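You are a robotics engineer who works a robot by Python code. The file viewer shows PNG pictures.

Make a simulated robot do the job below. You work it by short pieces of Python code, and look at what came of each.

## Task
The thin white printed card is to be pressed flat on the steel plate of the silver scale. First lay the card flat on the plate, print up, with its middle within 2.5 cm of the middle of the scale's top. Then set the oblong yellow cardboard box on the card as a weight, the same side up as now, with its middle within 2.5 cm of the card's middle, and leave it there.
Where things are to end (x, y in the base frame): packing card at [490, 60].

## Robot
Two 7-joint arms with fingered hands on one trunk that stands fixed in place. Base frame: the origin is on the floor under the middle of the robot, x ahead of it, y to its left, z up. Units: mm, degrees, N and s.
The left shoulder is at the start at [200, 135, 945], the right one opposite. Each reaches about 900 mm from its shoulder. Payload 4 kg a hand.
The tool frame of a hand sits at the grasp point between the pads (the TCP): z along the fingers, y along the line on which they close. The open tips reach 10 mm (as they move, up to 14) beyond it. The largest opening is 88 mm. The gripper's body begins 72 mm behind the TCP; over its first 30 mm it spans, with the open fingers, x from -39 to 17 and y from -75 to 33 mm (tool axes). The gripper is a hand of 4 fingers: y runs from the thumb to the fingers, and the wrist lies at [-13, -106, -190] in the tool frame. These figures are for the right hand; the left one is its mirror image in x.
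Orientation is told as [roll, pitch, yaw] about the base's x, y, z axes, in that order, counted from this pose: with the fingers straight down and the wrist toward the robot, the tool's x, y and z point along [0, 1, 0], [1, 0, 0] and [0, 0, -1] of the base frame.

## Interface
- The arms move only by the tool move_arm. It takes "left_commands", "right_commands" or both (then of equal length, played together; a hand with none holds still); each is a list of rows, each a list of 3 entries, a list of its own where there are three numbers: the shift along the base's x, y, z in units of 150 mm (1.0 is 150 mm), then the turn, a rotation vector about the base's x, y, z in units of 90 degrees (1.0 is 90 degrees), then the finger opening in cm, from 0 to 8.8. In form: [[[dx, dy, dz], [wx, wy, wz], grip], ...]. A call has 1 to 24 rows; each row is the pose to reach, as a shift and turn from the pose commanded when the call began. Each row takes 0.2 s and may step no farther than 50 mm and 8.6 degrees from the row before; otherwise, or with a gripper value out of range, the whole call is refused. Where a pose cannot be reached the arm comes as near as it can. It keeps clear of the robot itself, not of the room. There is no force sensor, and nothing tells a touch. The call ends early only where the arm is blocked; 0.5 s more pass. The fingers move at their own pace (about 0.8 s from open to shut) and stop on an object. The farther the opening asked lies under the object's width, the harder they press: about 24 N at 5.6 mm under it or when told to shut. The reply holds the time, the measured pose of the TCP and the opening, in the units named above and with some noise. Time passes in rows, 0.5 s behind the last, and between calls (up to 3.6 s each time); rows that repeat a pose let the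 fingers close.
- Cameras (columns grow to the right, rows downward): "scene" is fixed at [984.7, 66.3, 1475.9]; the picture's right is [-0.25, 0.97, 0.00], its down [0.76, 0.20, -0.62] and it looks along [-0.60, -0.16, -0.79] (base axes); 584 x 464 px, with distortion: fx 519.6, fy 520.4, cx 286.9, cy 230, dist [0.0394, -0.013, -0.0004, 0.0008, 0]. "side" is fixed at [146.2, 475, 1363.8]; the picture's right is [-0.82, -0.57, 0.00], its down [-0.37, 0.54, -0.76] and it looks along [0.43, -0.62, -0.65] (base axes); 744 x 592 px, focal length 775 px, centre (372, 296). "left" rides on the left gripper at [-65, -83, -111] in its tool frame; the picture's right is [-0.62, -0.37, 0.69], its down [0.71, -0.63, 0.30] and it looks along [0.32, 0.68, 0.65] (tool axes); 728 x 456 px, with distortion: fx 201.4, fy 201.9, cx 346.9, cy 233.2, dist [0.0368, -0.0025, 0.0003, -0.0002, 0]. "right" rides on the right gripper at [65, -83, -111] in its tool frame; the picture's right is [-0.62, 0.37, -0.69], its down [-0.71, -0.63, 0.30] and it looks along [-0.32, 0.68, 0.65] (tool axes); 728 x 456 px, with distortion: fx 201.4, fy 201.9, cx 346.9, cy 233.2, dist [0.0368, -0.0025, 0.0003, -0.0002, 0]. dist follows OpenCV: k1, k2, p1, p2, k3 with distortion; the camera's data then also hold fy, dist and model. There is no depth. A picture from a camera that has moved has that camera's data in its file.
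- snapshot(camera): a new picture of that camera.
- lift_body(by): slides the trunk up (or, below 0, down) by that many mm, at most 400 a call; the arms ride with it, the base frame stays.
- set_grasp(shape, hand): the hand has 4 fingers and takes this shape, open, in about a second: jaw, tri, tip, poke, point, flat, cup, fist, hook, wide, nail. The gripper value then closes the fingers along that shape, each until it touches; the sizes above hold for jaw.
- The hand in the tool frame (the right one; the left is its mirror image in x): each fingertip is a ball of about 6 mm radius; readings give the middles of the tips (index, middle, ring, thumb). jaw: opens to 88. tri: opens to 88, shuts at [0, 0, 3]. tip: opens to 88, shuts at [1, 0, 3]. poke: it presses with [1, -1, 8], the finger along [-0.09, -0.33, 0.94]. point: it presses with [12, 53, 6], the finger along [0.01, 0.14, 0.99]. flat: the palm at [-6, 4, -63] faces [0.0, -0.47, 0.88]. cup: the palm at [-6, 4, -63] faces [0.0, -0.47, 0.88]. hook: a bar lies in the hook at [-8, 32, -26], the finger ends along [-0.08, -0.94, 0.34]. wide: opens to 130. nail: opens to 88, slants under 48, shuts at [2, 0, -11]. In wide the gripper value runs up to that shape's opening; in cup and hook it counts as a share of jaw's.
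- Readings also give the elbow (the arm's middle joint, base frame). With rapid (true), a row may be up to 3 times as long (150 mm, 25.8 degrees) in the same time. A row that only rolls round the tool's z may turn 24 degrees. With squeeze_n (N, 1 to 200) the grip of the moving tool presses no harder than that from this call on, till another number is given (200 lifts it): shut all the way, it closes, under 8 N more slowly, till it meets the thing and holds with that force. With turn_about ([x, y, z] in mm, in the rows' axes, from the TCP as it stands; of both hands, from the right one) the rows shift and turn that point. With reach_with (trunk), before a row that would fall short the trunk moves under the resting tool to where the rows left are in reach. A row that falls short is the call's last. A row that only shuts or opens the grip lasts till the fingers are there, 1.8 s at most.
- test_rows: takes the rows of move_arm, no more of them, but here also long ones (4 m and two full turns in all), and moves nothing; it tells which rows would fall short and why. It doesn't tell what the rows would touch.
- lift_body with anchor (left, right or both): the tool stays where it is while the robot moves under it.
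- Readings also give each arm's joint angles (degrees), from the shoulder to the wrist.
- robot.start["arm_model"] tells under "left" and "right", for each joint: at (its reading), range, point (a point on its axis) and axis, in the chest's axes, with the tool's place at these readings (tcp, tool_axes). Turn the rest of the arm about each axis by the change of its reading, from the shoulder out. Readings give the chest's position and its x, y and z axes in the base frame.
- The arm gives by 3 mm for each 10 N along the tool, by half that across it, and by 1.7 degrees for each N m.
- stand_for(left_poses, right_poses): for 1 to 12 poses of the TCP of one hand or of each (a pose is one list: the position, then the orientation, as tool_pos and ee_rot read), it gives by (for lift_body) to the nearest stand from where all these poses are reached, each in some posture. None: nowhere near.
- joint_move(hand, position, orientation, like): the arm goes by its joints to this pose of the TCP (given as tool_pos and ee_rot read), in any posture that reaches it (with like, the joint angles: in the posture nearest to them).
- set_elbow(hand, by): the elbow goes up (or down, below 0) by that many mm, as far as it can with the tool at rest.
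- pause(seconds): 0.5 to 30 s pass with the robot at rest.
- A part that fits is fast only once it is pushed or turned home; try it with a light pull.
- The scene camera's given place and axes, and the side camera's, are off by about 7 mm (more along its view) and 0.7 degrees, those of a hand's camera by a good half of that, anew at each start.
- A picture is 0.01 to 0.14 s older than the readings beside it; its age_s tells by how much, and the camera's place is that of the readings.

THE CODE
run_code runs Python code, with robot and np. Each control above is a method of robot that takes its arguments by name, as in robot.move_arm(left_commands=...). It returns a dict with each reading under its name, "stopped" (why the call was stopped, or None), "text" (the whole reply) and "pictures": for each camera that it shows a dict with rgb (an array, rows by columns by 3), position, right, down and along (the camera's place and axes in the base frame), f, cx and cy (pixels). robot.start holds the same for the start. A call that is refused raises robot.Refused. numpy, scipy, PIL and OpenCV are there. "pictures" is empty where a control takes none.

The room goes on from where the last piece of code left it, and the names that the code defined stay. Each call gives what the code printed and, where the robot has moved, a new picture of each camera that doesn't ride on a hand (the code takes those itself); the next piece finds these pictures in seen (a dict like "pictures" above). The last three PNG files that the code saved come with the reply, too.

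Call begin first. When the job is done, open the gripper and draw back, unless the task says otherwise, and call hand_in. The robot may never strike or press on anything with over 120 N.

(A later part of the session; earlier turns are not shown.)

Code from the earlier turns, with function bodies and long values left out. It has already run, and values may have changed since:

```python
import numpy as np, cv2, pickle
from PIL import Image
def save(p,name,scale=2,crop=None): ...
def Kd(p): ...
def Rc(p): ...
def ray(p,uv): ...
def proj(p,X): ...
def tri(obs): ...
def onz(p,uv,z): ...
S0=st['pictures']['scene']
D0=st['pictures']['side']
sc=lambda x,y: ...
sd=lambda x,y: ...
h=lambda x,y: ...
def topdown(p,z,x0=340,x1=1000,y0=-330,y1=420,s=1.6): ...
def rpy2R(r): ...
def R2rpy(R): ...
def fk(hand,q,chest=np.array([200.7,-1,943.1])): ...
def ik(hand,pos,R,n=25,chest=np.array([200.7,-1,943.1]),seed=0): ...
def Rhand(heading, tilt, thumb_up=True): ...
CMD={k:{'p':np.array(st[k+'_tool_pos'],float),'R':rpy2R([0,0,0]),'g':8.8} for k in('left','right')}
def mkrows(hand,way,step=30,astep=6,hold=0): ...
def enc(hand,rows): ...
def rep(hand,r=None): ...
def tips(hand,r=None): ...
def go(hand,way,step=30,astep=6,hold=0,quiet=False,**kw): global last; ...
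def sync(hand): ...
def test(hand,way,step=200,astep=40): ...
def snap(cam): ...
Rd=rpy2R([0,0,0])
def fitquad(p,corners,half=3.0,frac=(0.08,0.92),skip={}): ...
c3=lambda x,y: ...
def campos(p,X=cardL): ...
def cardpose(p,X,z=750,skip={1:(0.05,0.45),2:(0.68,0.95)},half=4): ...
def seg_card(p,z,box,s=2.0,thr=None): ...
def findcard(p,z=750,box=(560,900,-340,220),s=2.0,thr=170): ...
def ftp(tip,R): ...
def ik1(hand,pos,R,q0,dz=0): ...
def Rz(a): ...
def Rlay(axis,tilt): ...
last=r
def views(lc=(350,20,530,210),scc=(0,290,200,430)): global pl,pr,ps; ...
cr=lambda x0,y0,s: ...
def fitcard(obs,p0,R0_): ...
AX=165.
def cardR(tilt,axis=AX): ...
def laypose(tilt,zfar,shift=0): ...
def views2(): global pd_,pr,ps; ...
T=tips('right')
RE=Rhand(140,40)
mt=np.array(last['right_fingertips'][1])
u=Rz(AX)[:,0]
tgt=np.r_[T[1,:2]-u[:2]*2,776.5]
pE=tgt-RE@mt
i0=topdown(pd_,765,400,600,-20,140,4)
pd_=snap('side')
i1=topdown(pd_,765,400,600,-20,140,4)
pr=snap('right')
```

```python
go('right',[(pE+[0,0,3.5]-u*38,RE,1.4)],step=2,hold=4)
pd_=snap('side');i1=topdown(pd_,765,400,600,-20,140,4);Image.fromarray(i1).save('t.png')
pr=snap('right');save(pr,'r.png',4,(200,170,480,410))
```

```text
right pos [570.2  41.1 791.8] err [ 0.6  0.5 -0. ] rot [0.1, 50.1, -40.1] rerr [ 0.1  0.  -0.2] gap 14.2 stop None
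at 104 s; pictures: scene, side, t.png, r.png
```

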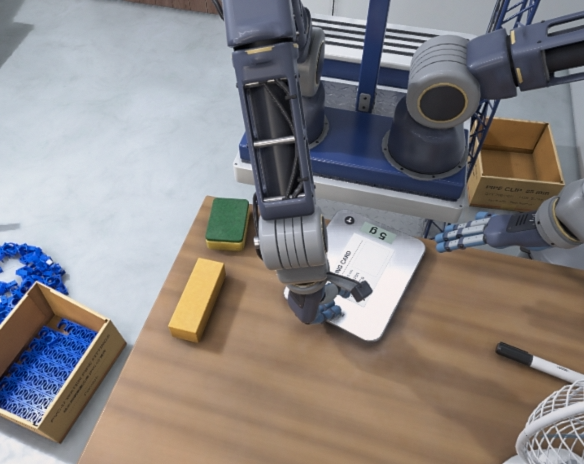

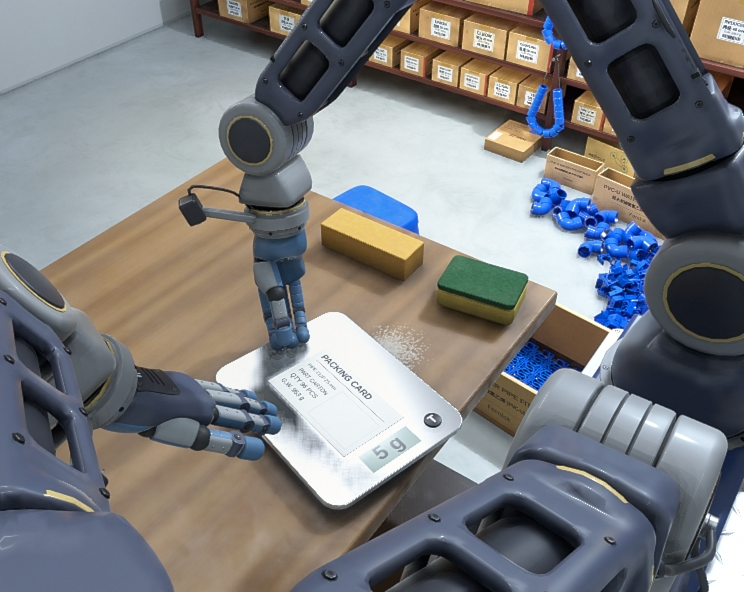

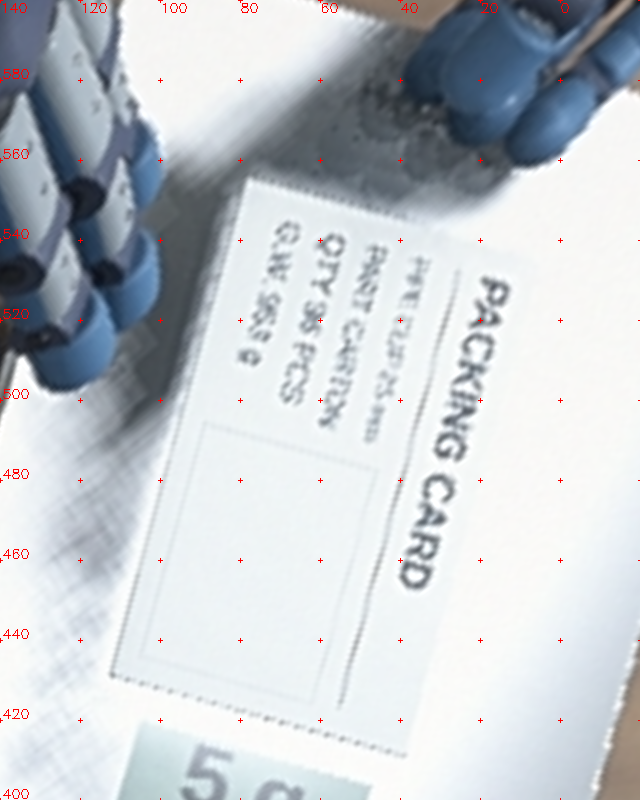

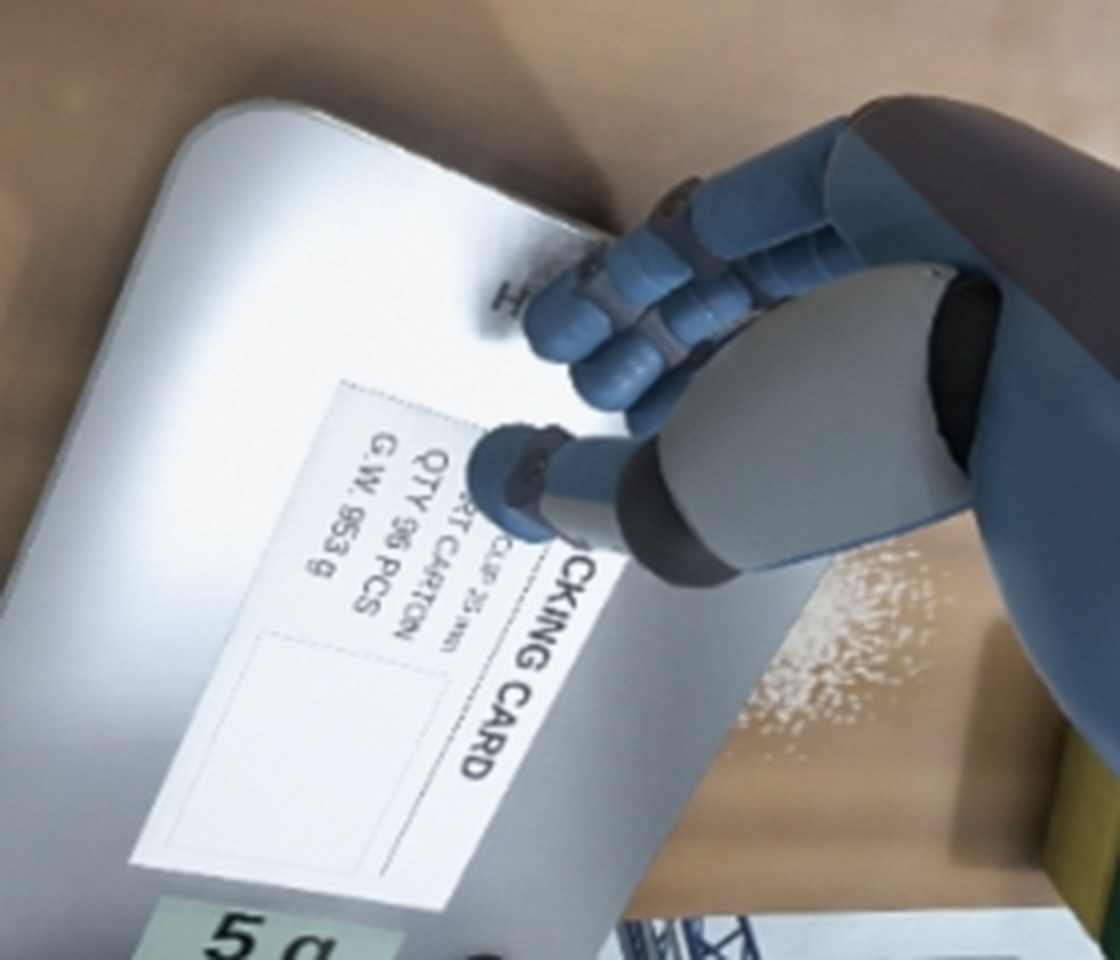

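```python
go('right',[(CMD['right']['p']+[15,-10,70],None,1.4)],step=15)
go('left',[([520,290,990],rpy2R([0,0,-60]),8.8)],step=30,astep=7)
Rb=rpy2R([0,0,90])
wayR=[([600,-40,900],rpy2R([0,0,-20]),8.0),([605,-120,900],rpy2R([0,0,40]),8.0),([605,-180,860],Rb,8.0)]
test('right',wayR+[([605,-180,767],Rb,8.0),([605,-180,850],Rb,8.0),([487,58,850],rpy2R([0,0,75]),8.0),([487,58,782],rpy2R([0,0,75]),8.0)],step=80,astep=20)
go('right',wayR,step=30,astep=7);print(last['right_joint angles'])
pr=snap('right');save(pr,'r.png',2);ps=snap('scene');pd_=snap('side');pl=snap('left')
Image.fromarray(np.hstack([topdown(p,765,340,640,-80,200,2.2) for p in (ps,pd_,pl)])).save('t.png')
```

```text
right pos [584.5  31.3 861.6] err [-0.1  0.7 -0.2] rot [0.0, 50.1, -40.1] rerr [ 0.1  0.1 -0.1] gap 14.2 stop None
left pos [520.2 288.3 990.4] err [ 0.2 -1.7  0.4] rot [0.1, 0.1, -60.2] rerr [ 0.1 -0.  -0.2] gap 0.0 stop None
every row is in reach
right fingertips at the last pose, as now bent (base frame): [[486.0, 72.0, 778.0], [499.0, 68.0, 779.0], [513.0, 65.0, 782.0], [483.0, 44.0, 780.0]]
right pos [ 604.6 -181.3  860.2] err [-0.4 -1.3  0.2] rot [0.1, -0.1, 89.9] rerr [ 0.1  0.1 -0.1] gap 80.8 stop None
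[66.9, 45.5, 67.0, 109.1, -5.2, 54.1, -92.9]
at 114 s; pictures: scene, side, r.png, t.png
```

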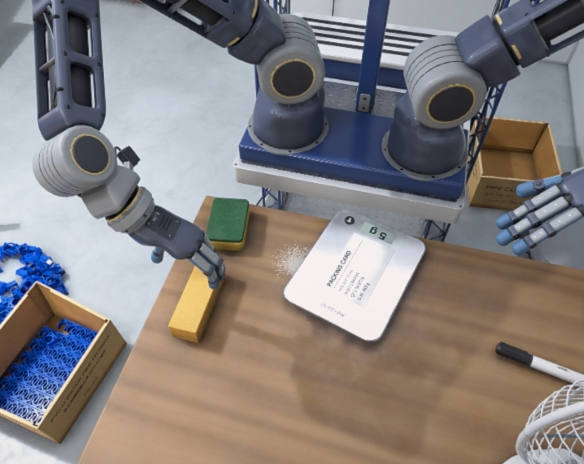

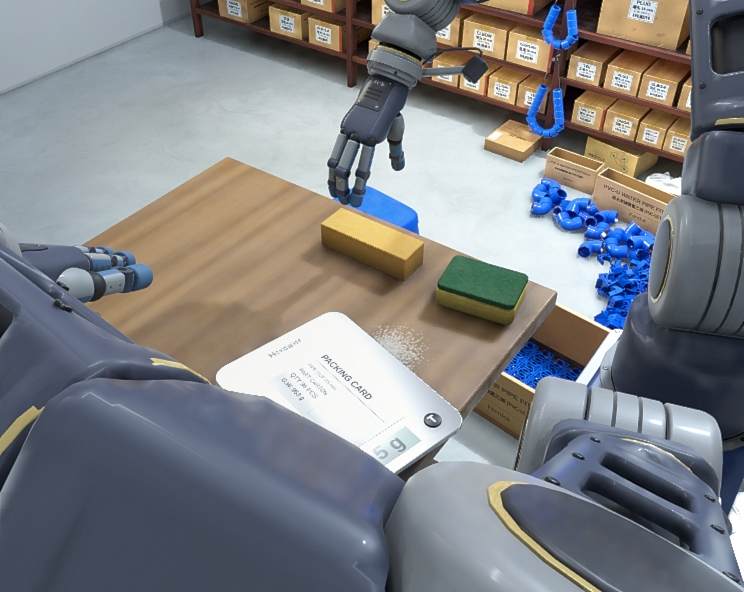

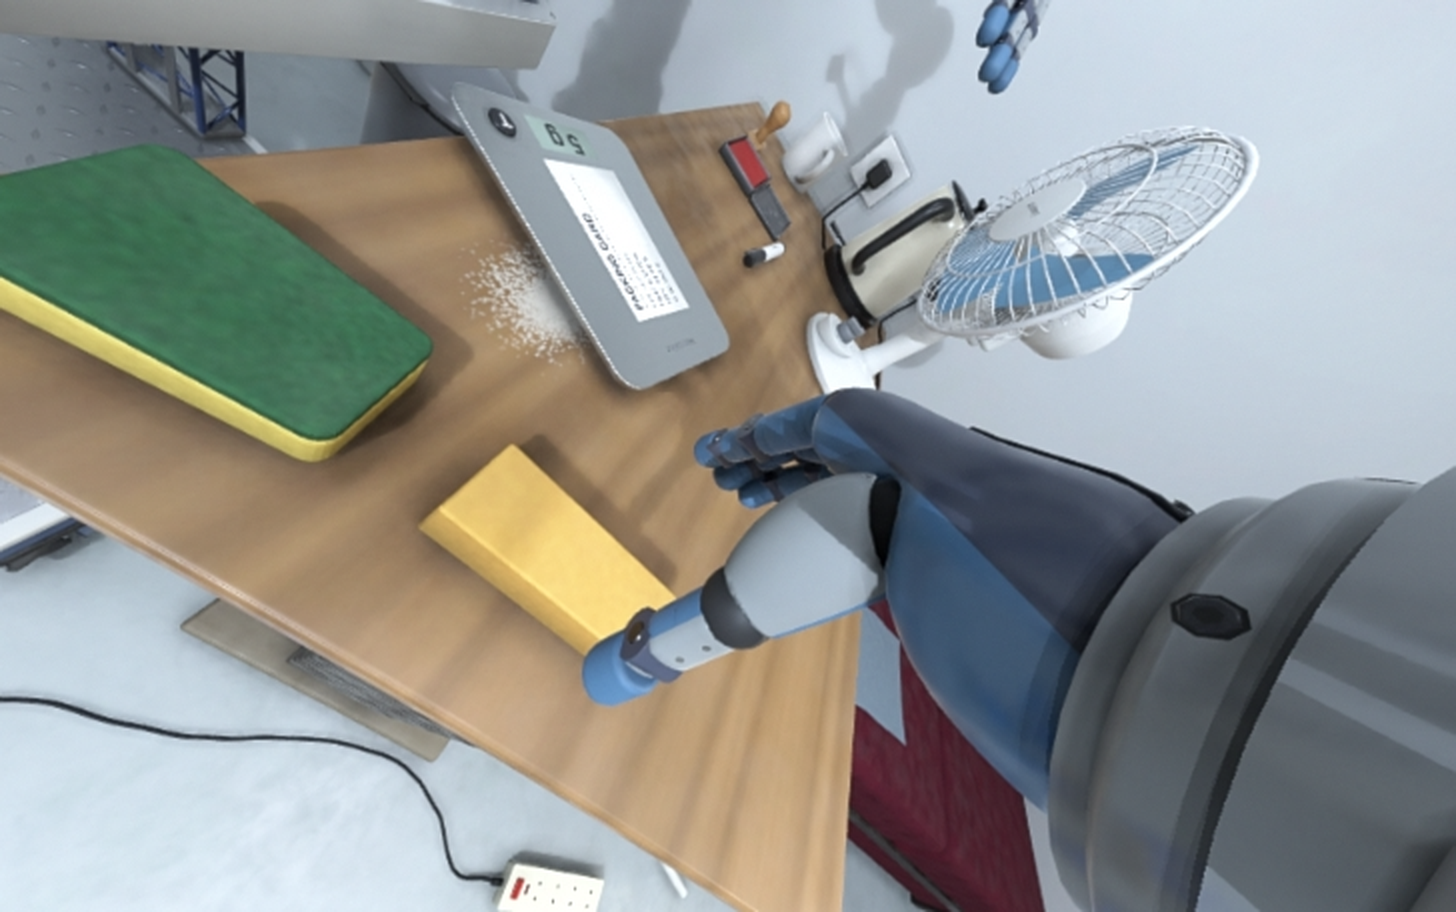

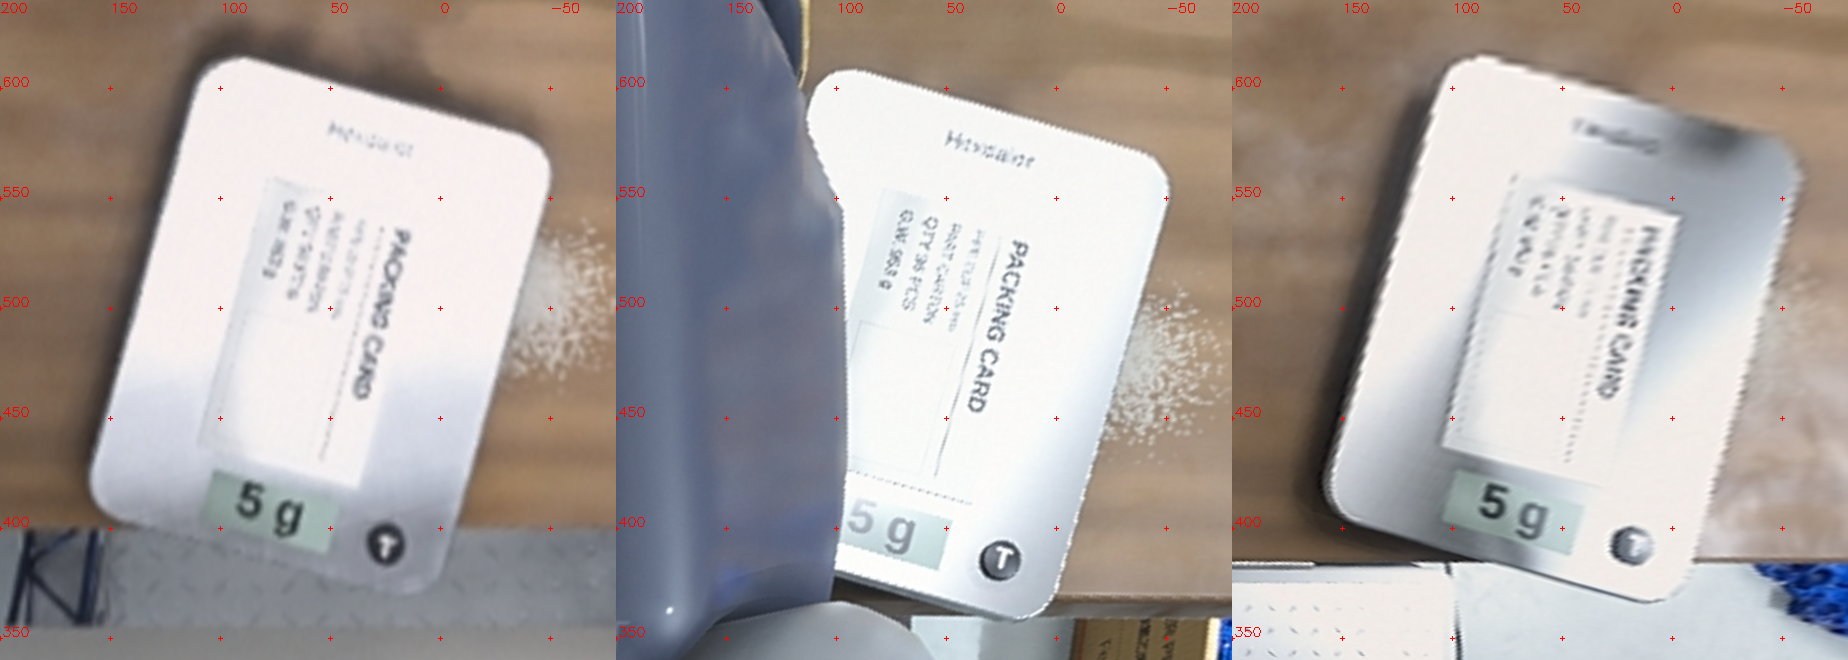

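```python
for p,cs in [(S0,[sc(415,264),sc(491,279),sc(410,487),sc(325,467)]),(D0,[sd(1060,256),sd(1012,301),sd(803,207),sd(853,171)])]:
    X=np.array([onz(p,u_,782.5) for u_ in cs]);print(X[:,:2].ravel(),X.mean(0))
print(onz(pr,h(512,444),782.5),onz(pr,h(436,507),782.5))
go('left',[([537,215,1043],Rd,8.8)],step=30,astep=7)
go('right',[([605,-179,800],Rb,8.0),([605,-179,769],Rb,8.0)],step=10)
pr=snap('right');save(pr,'r.png',2);pd_=snap('side');save(pd_,'d.png',4,(280,110,500,300));ps=snap('scene');save(ps,'s.png',5,(100,200,290,360))
```

```text
[ 548.2 -197.9  547.1 -154.8  674.  -152.8  674.4 -197.2] [ 610.9 -175.7  782.5]
[ 537.  -200.5  536.8 -156.3  668.2 -160.7  666.6 -201.8] [ 602.2 -179.8  782.5]
[ 540.  -154.7  782.5] [ 539.1 -199.3  782.5]
left pos [ 535.5  214.3 1042.2] err [-1.5 -0.7 -0.8] rot [0.0, 0.2, 0.3] rerr [-0.   0.2  0.3] gap 0.0 stop None
right pos [ 604.2 -179.2  768.9] err [-0.8 -0.2 -0.1] rot [0.1, -0.1, 89.8] rerr [ 0.1  0.1 -0.2] gap 80.8 stop None
at 119 s; pictures: scene, side, r.png, d.png, s.png
```

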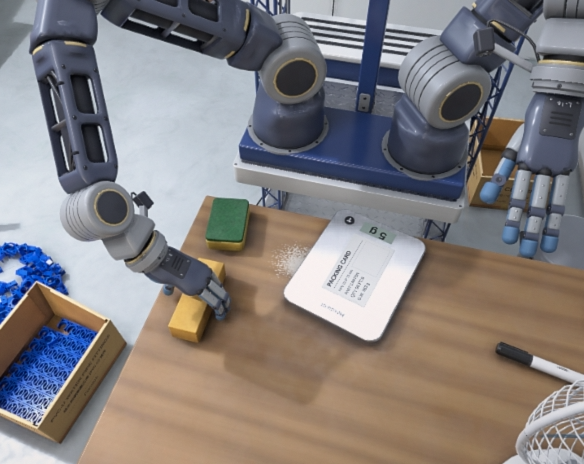

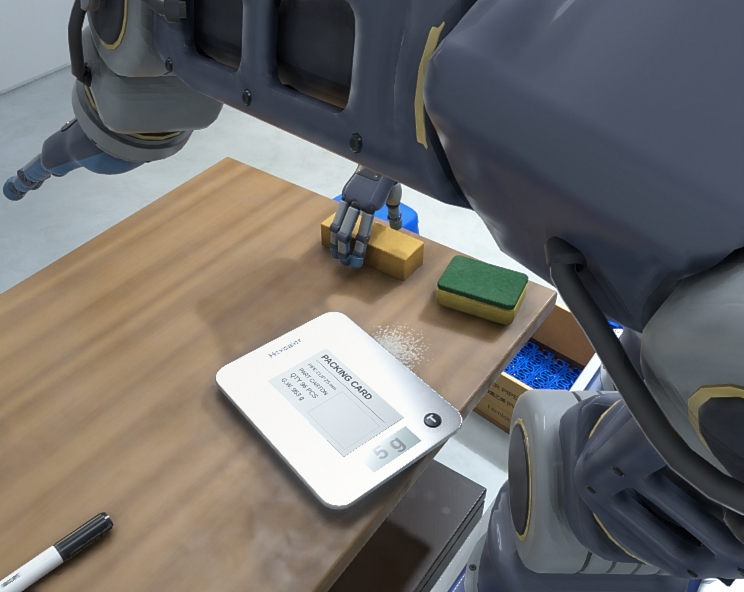

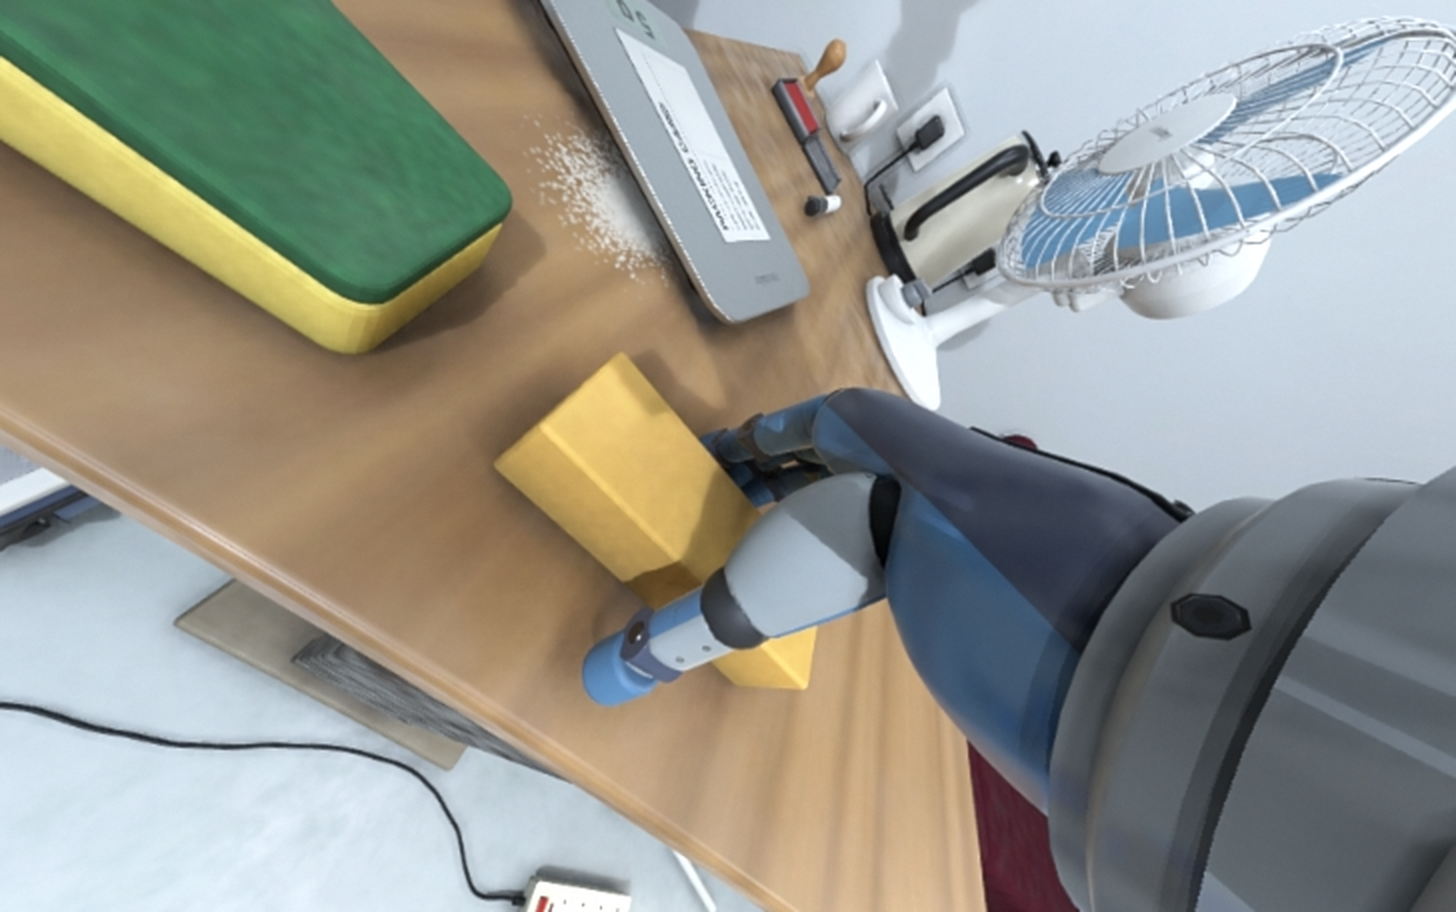

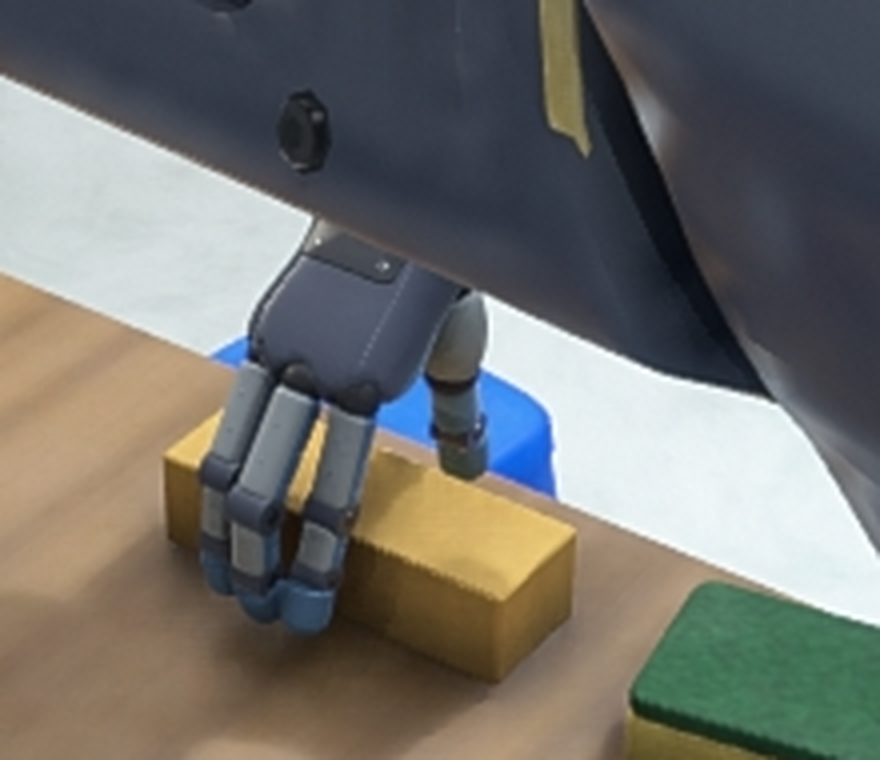

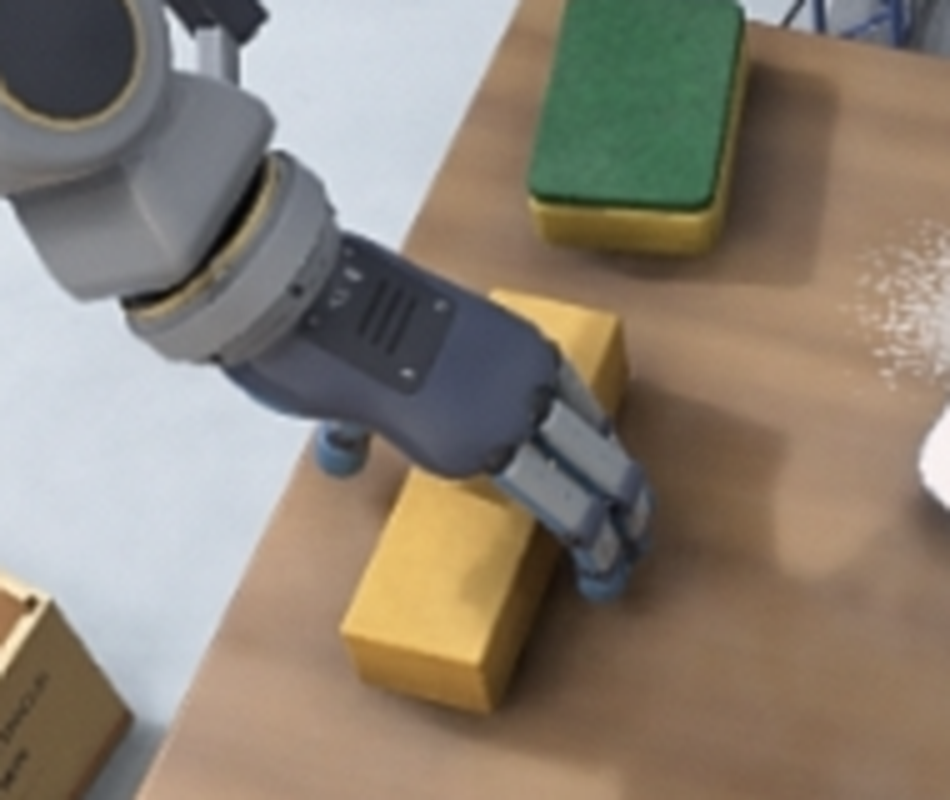

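```python
go('right',[([605,-177.5,768],Rb,5.6)],hold=1)
go('right',[(None,None,0.0)],hold=4,squeeze_n=15);print(last['right_fingertips'])
go('right',[([605,-177.5,785],Rb,0.0)],step=5,hold=1);print(last['right_fingertips'])
pr=snap('right');save(pr,'r.png',2);pd_=snap('side');save(pd_,'d.png',4,(280,110,500,300));ps=snap('scene');save(ps,'s.png',5,(100,200,290,360))
```

```text
right pos [ 604.9 -178.8  768.1] err [-0.1 -1.3  0.1] rot [0.1, -0.1, 89.8] rerr [ 0.1  0.1 -0.2] gap 54.1 stop None
right pos [ 604.8 -178.8  768. ] err [-0.2 -1.3  0. ] rot [0.1, -0.1, 89.8] rerr [ 0.1  0.1 -0.2] gap 36.5 stop None
[[4.9, 24.3, 3.2], [-10.2, 23.7, 3.2], [-22.8, 24.1, 0.2], [0.9, -26.6, 2.7]]
right pos [ 604.9 -177.5  785.2] err [-0.1  0.   0.2] rot [0.1, -0.1, 89.8] rerr [ 0.1  0.1 -0.2] gap 36.1 stop None
[[4.9, 24.3, 3.2], [-9.4, 23.9, 4.0], [-22.8, 24.1, 0.2], [0.9, -26.6, 2.7]]
at 123 s; pictures: scene, side, r.png, d.png, s.png
```

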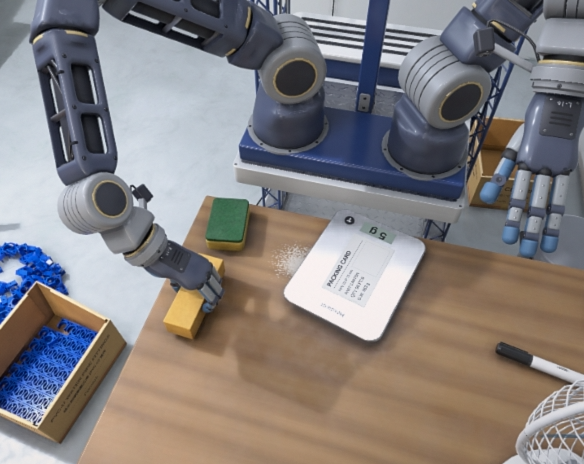

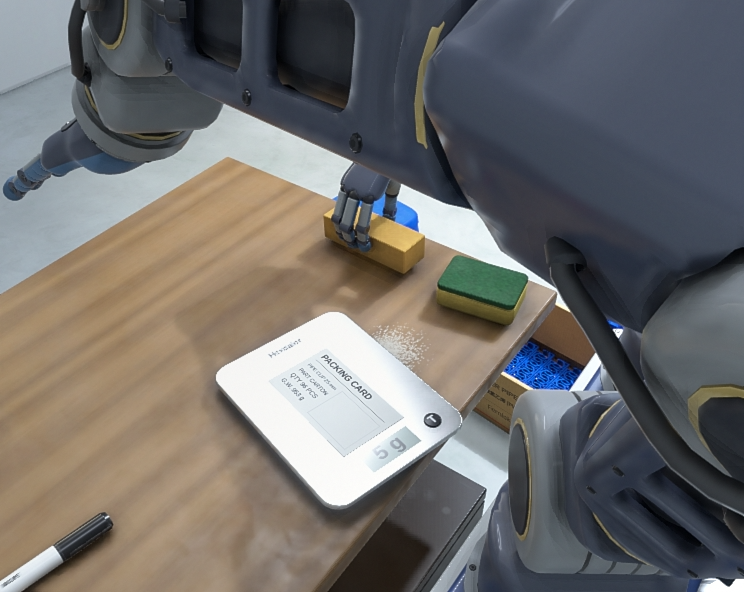

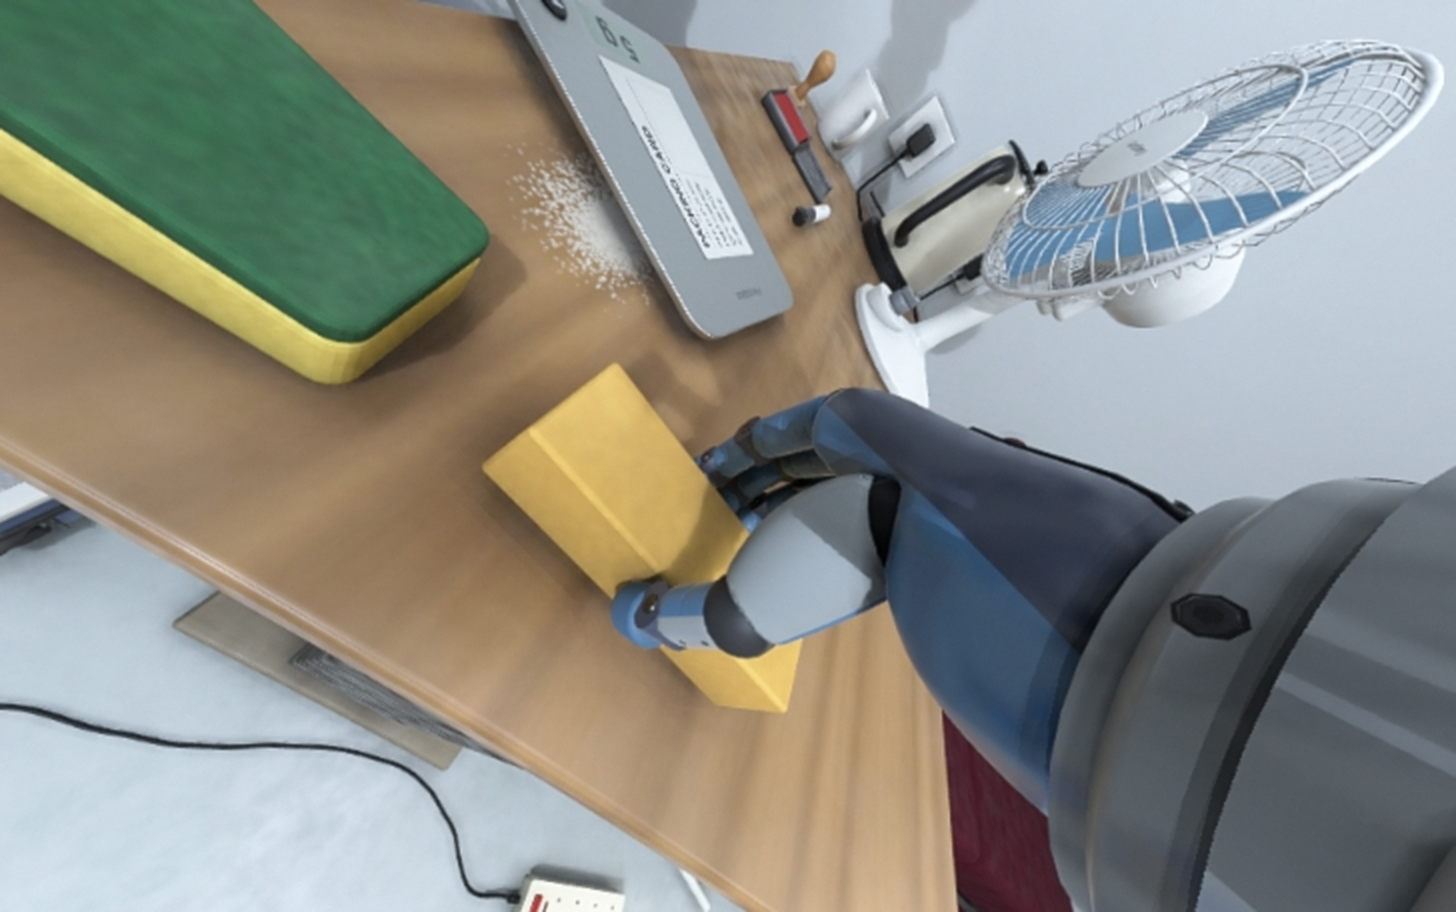

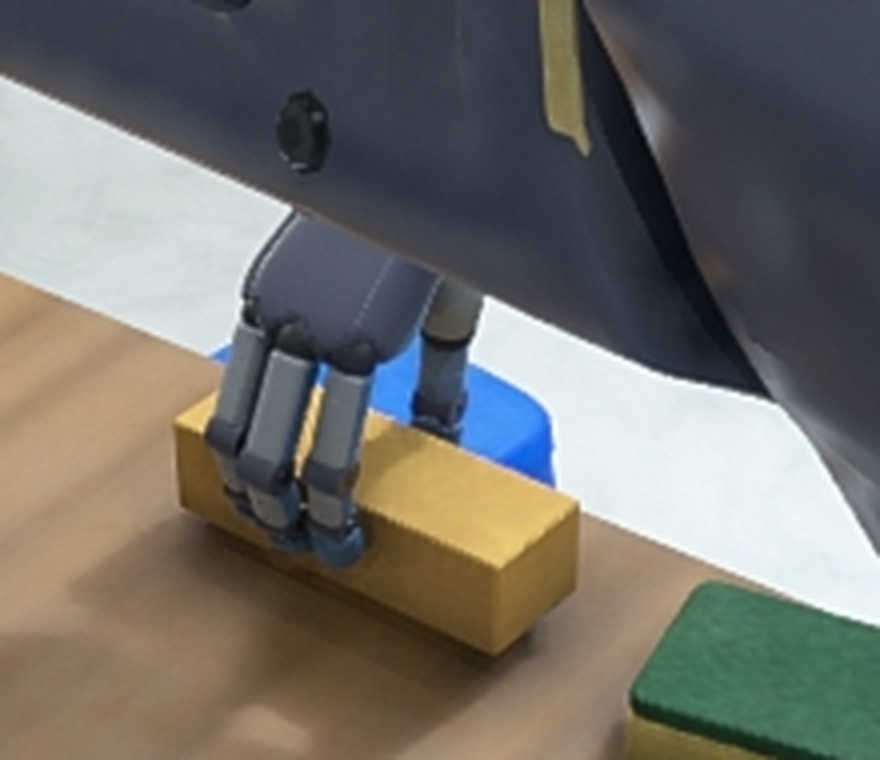

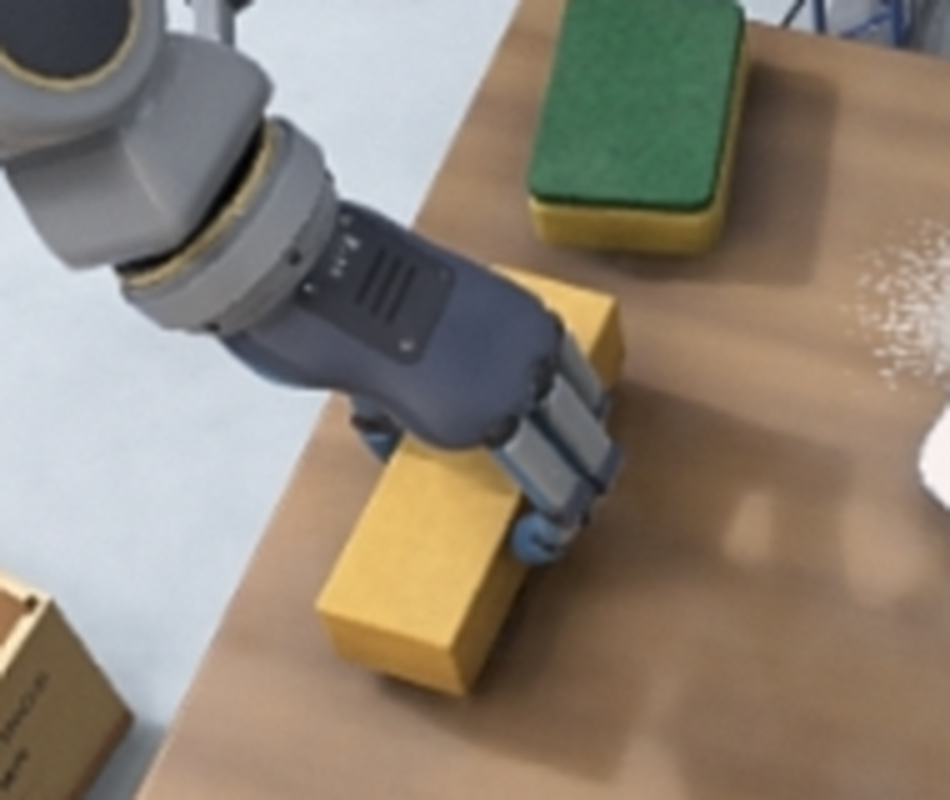

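```python
Rb2=rpy2R([0,0,76])
way=[([605,-177.5,830],Rb,0.0),([490,58,830],Rb2,0.0),([490,58,794],Rb2,0.0)]
test('right',way+[([490,58,782],Rb2,0.0)],step=50,astep=10)
go('right',way,step=14,astep=3,hold=1);print(last['right_joint angles'],last['right_fingertips'])
views2();save(pr,'r.png',2)
```

```text
every row is in reach
right fingertips at the last pose, as now bent (base frame): [[491.0, 82.0, 778.0], [506.0, 79.0, 778.0], [518.0, 76.0, 782.0], [483.0, 32.0, 779.0]]
right pos [491.1  57.4 794.6] err [ 1.1 -0.6  0.6] rot [0.2, 0.1, 76.0] rerr [-0.   0.2 -0. ] gap 36.9 stop None
[36.8, 35.3, 63.9, 142.2, 8.0, -0.3, -67.6] [[4.9, 24.3, 3.2], [-9.6, 23.9, 3.3], [-22.8, 24.1, 0.2], [-0.2, -28.2, 3.4]]
at 129 s; pictures: scene, side, d.png, s.png, r.png
```

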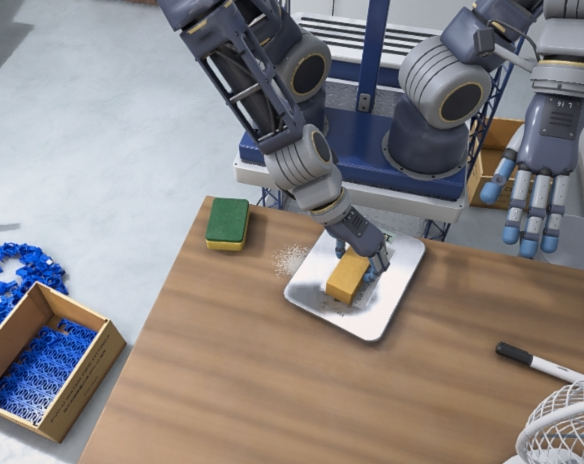

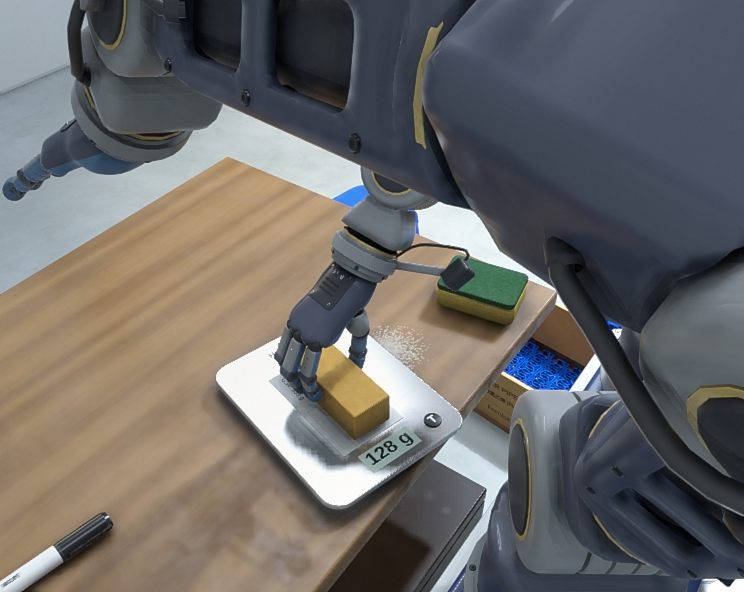

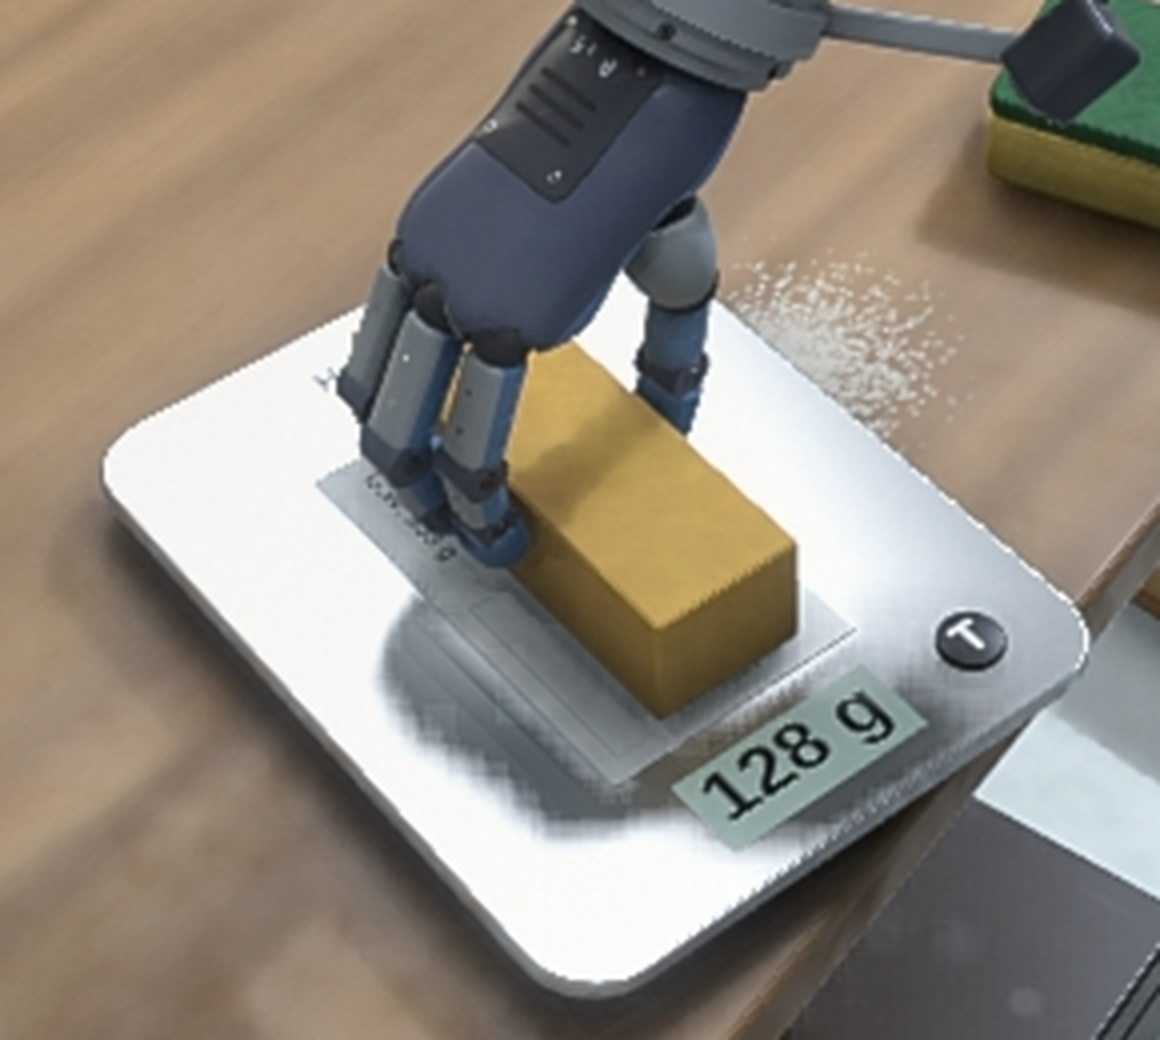

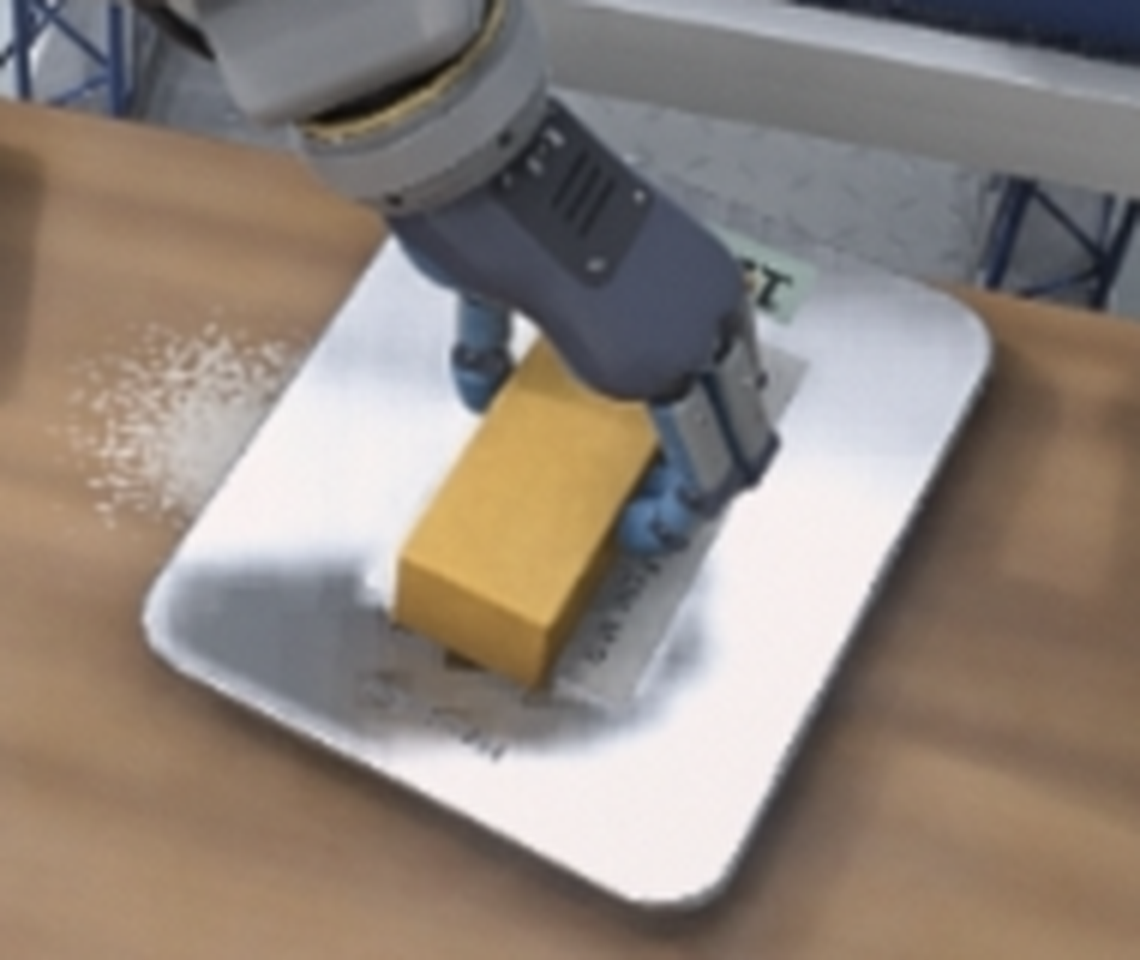

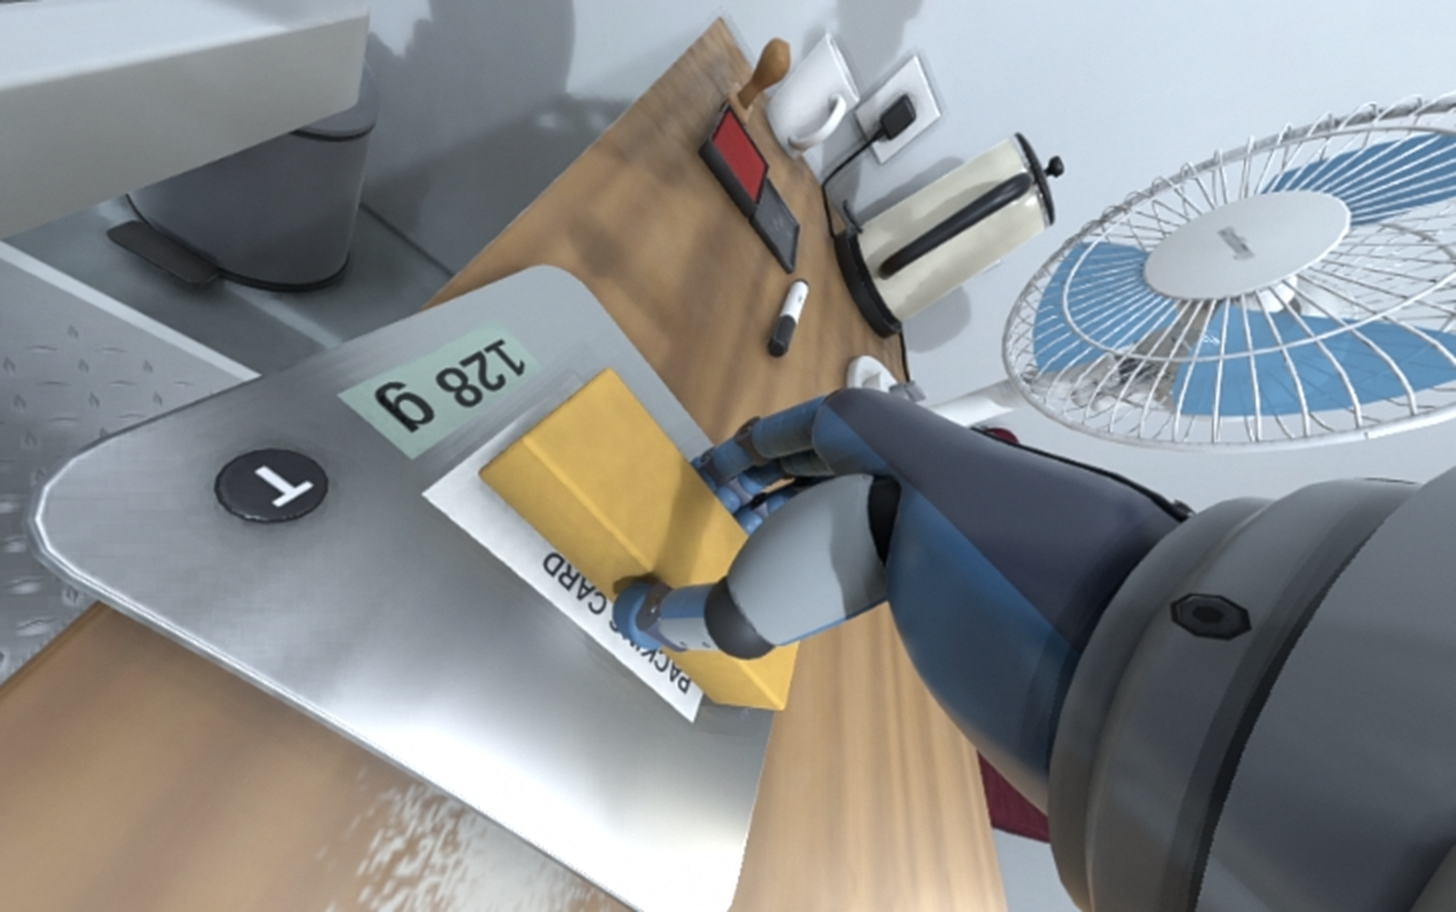

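```python
d4=cr(190,260,4);s6=cr(260,190,6)
for nm,o in [('near top R',[(pd_,d4(796,541)),(pr,h(522,437))]),('near top L',[(pd_,d4(659,627)),(pr,h(611,367))]),('near bot R',[(pd_,d4(797,634)),(pr,h(479,473))]),('card near R',[(pd_,d4(856,630)),(pr,h(422,494))]),('far bot R',[(ps,s6(394,622)),(pr,h(783,712))])]:
    print(nm,tri(o))
for nm,uv in [('near bot R',h(479,473)),('card near R',h(422,494)),('far bot R',h(783,712)),('card far R',h(692,723))]: print(nm,onz(pr,uv,766))
print('T',tri([(pd_,d4(970,638)),(pr,h(272,485)),(S0,sc(868,150))]))
last=robot.pause(seconds=1.0)
pd_=snap('side');save(pd_,'d.png',6,(250,320,440,480))
```

```text
near top R (array([421.8,  51.7, 803.2]), [0.9, 0.9])
near top L (array([433.4,  92.8, 804.2]), [1.5, 1.5])
near bot R (array([421.4,  51.8, 769.6]), [1.4, 1.4])
card near R (array([412.1,  39.3, 765.1]), [1.5, 1.5])
far bot R (array([565.9,  17.7, 789.9]), [0.5, 0.5])
near bot R [423.1  54.  766. ]
card near R [413.4  39.6 766. ]
far bot R [599.   23.8 766. ]
card far R [539.5   6.5 766. ]
T (array([387.3,  24.8, 762.3]), [1.7, 2.2, 2.2])
at 130 s; pictures: scene, side, d.png
```

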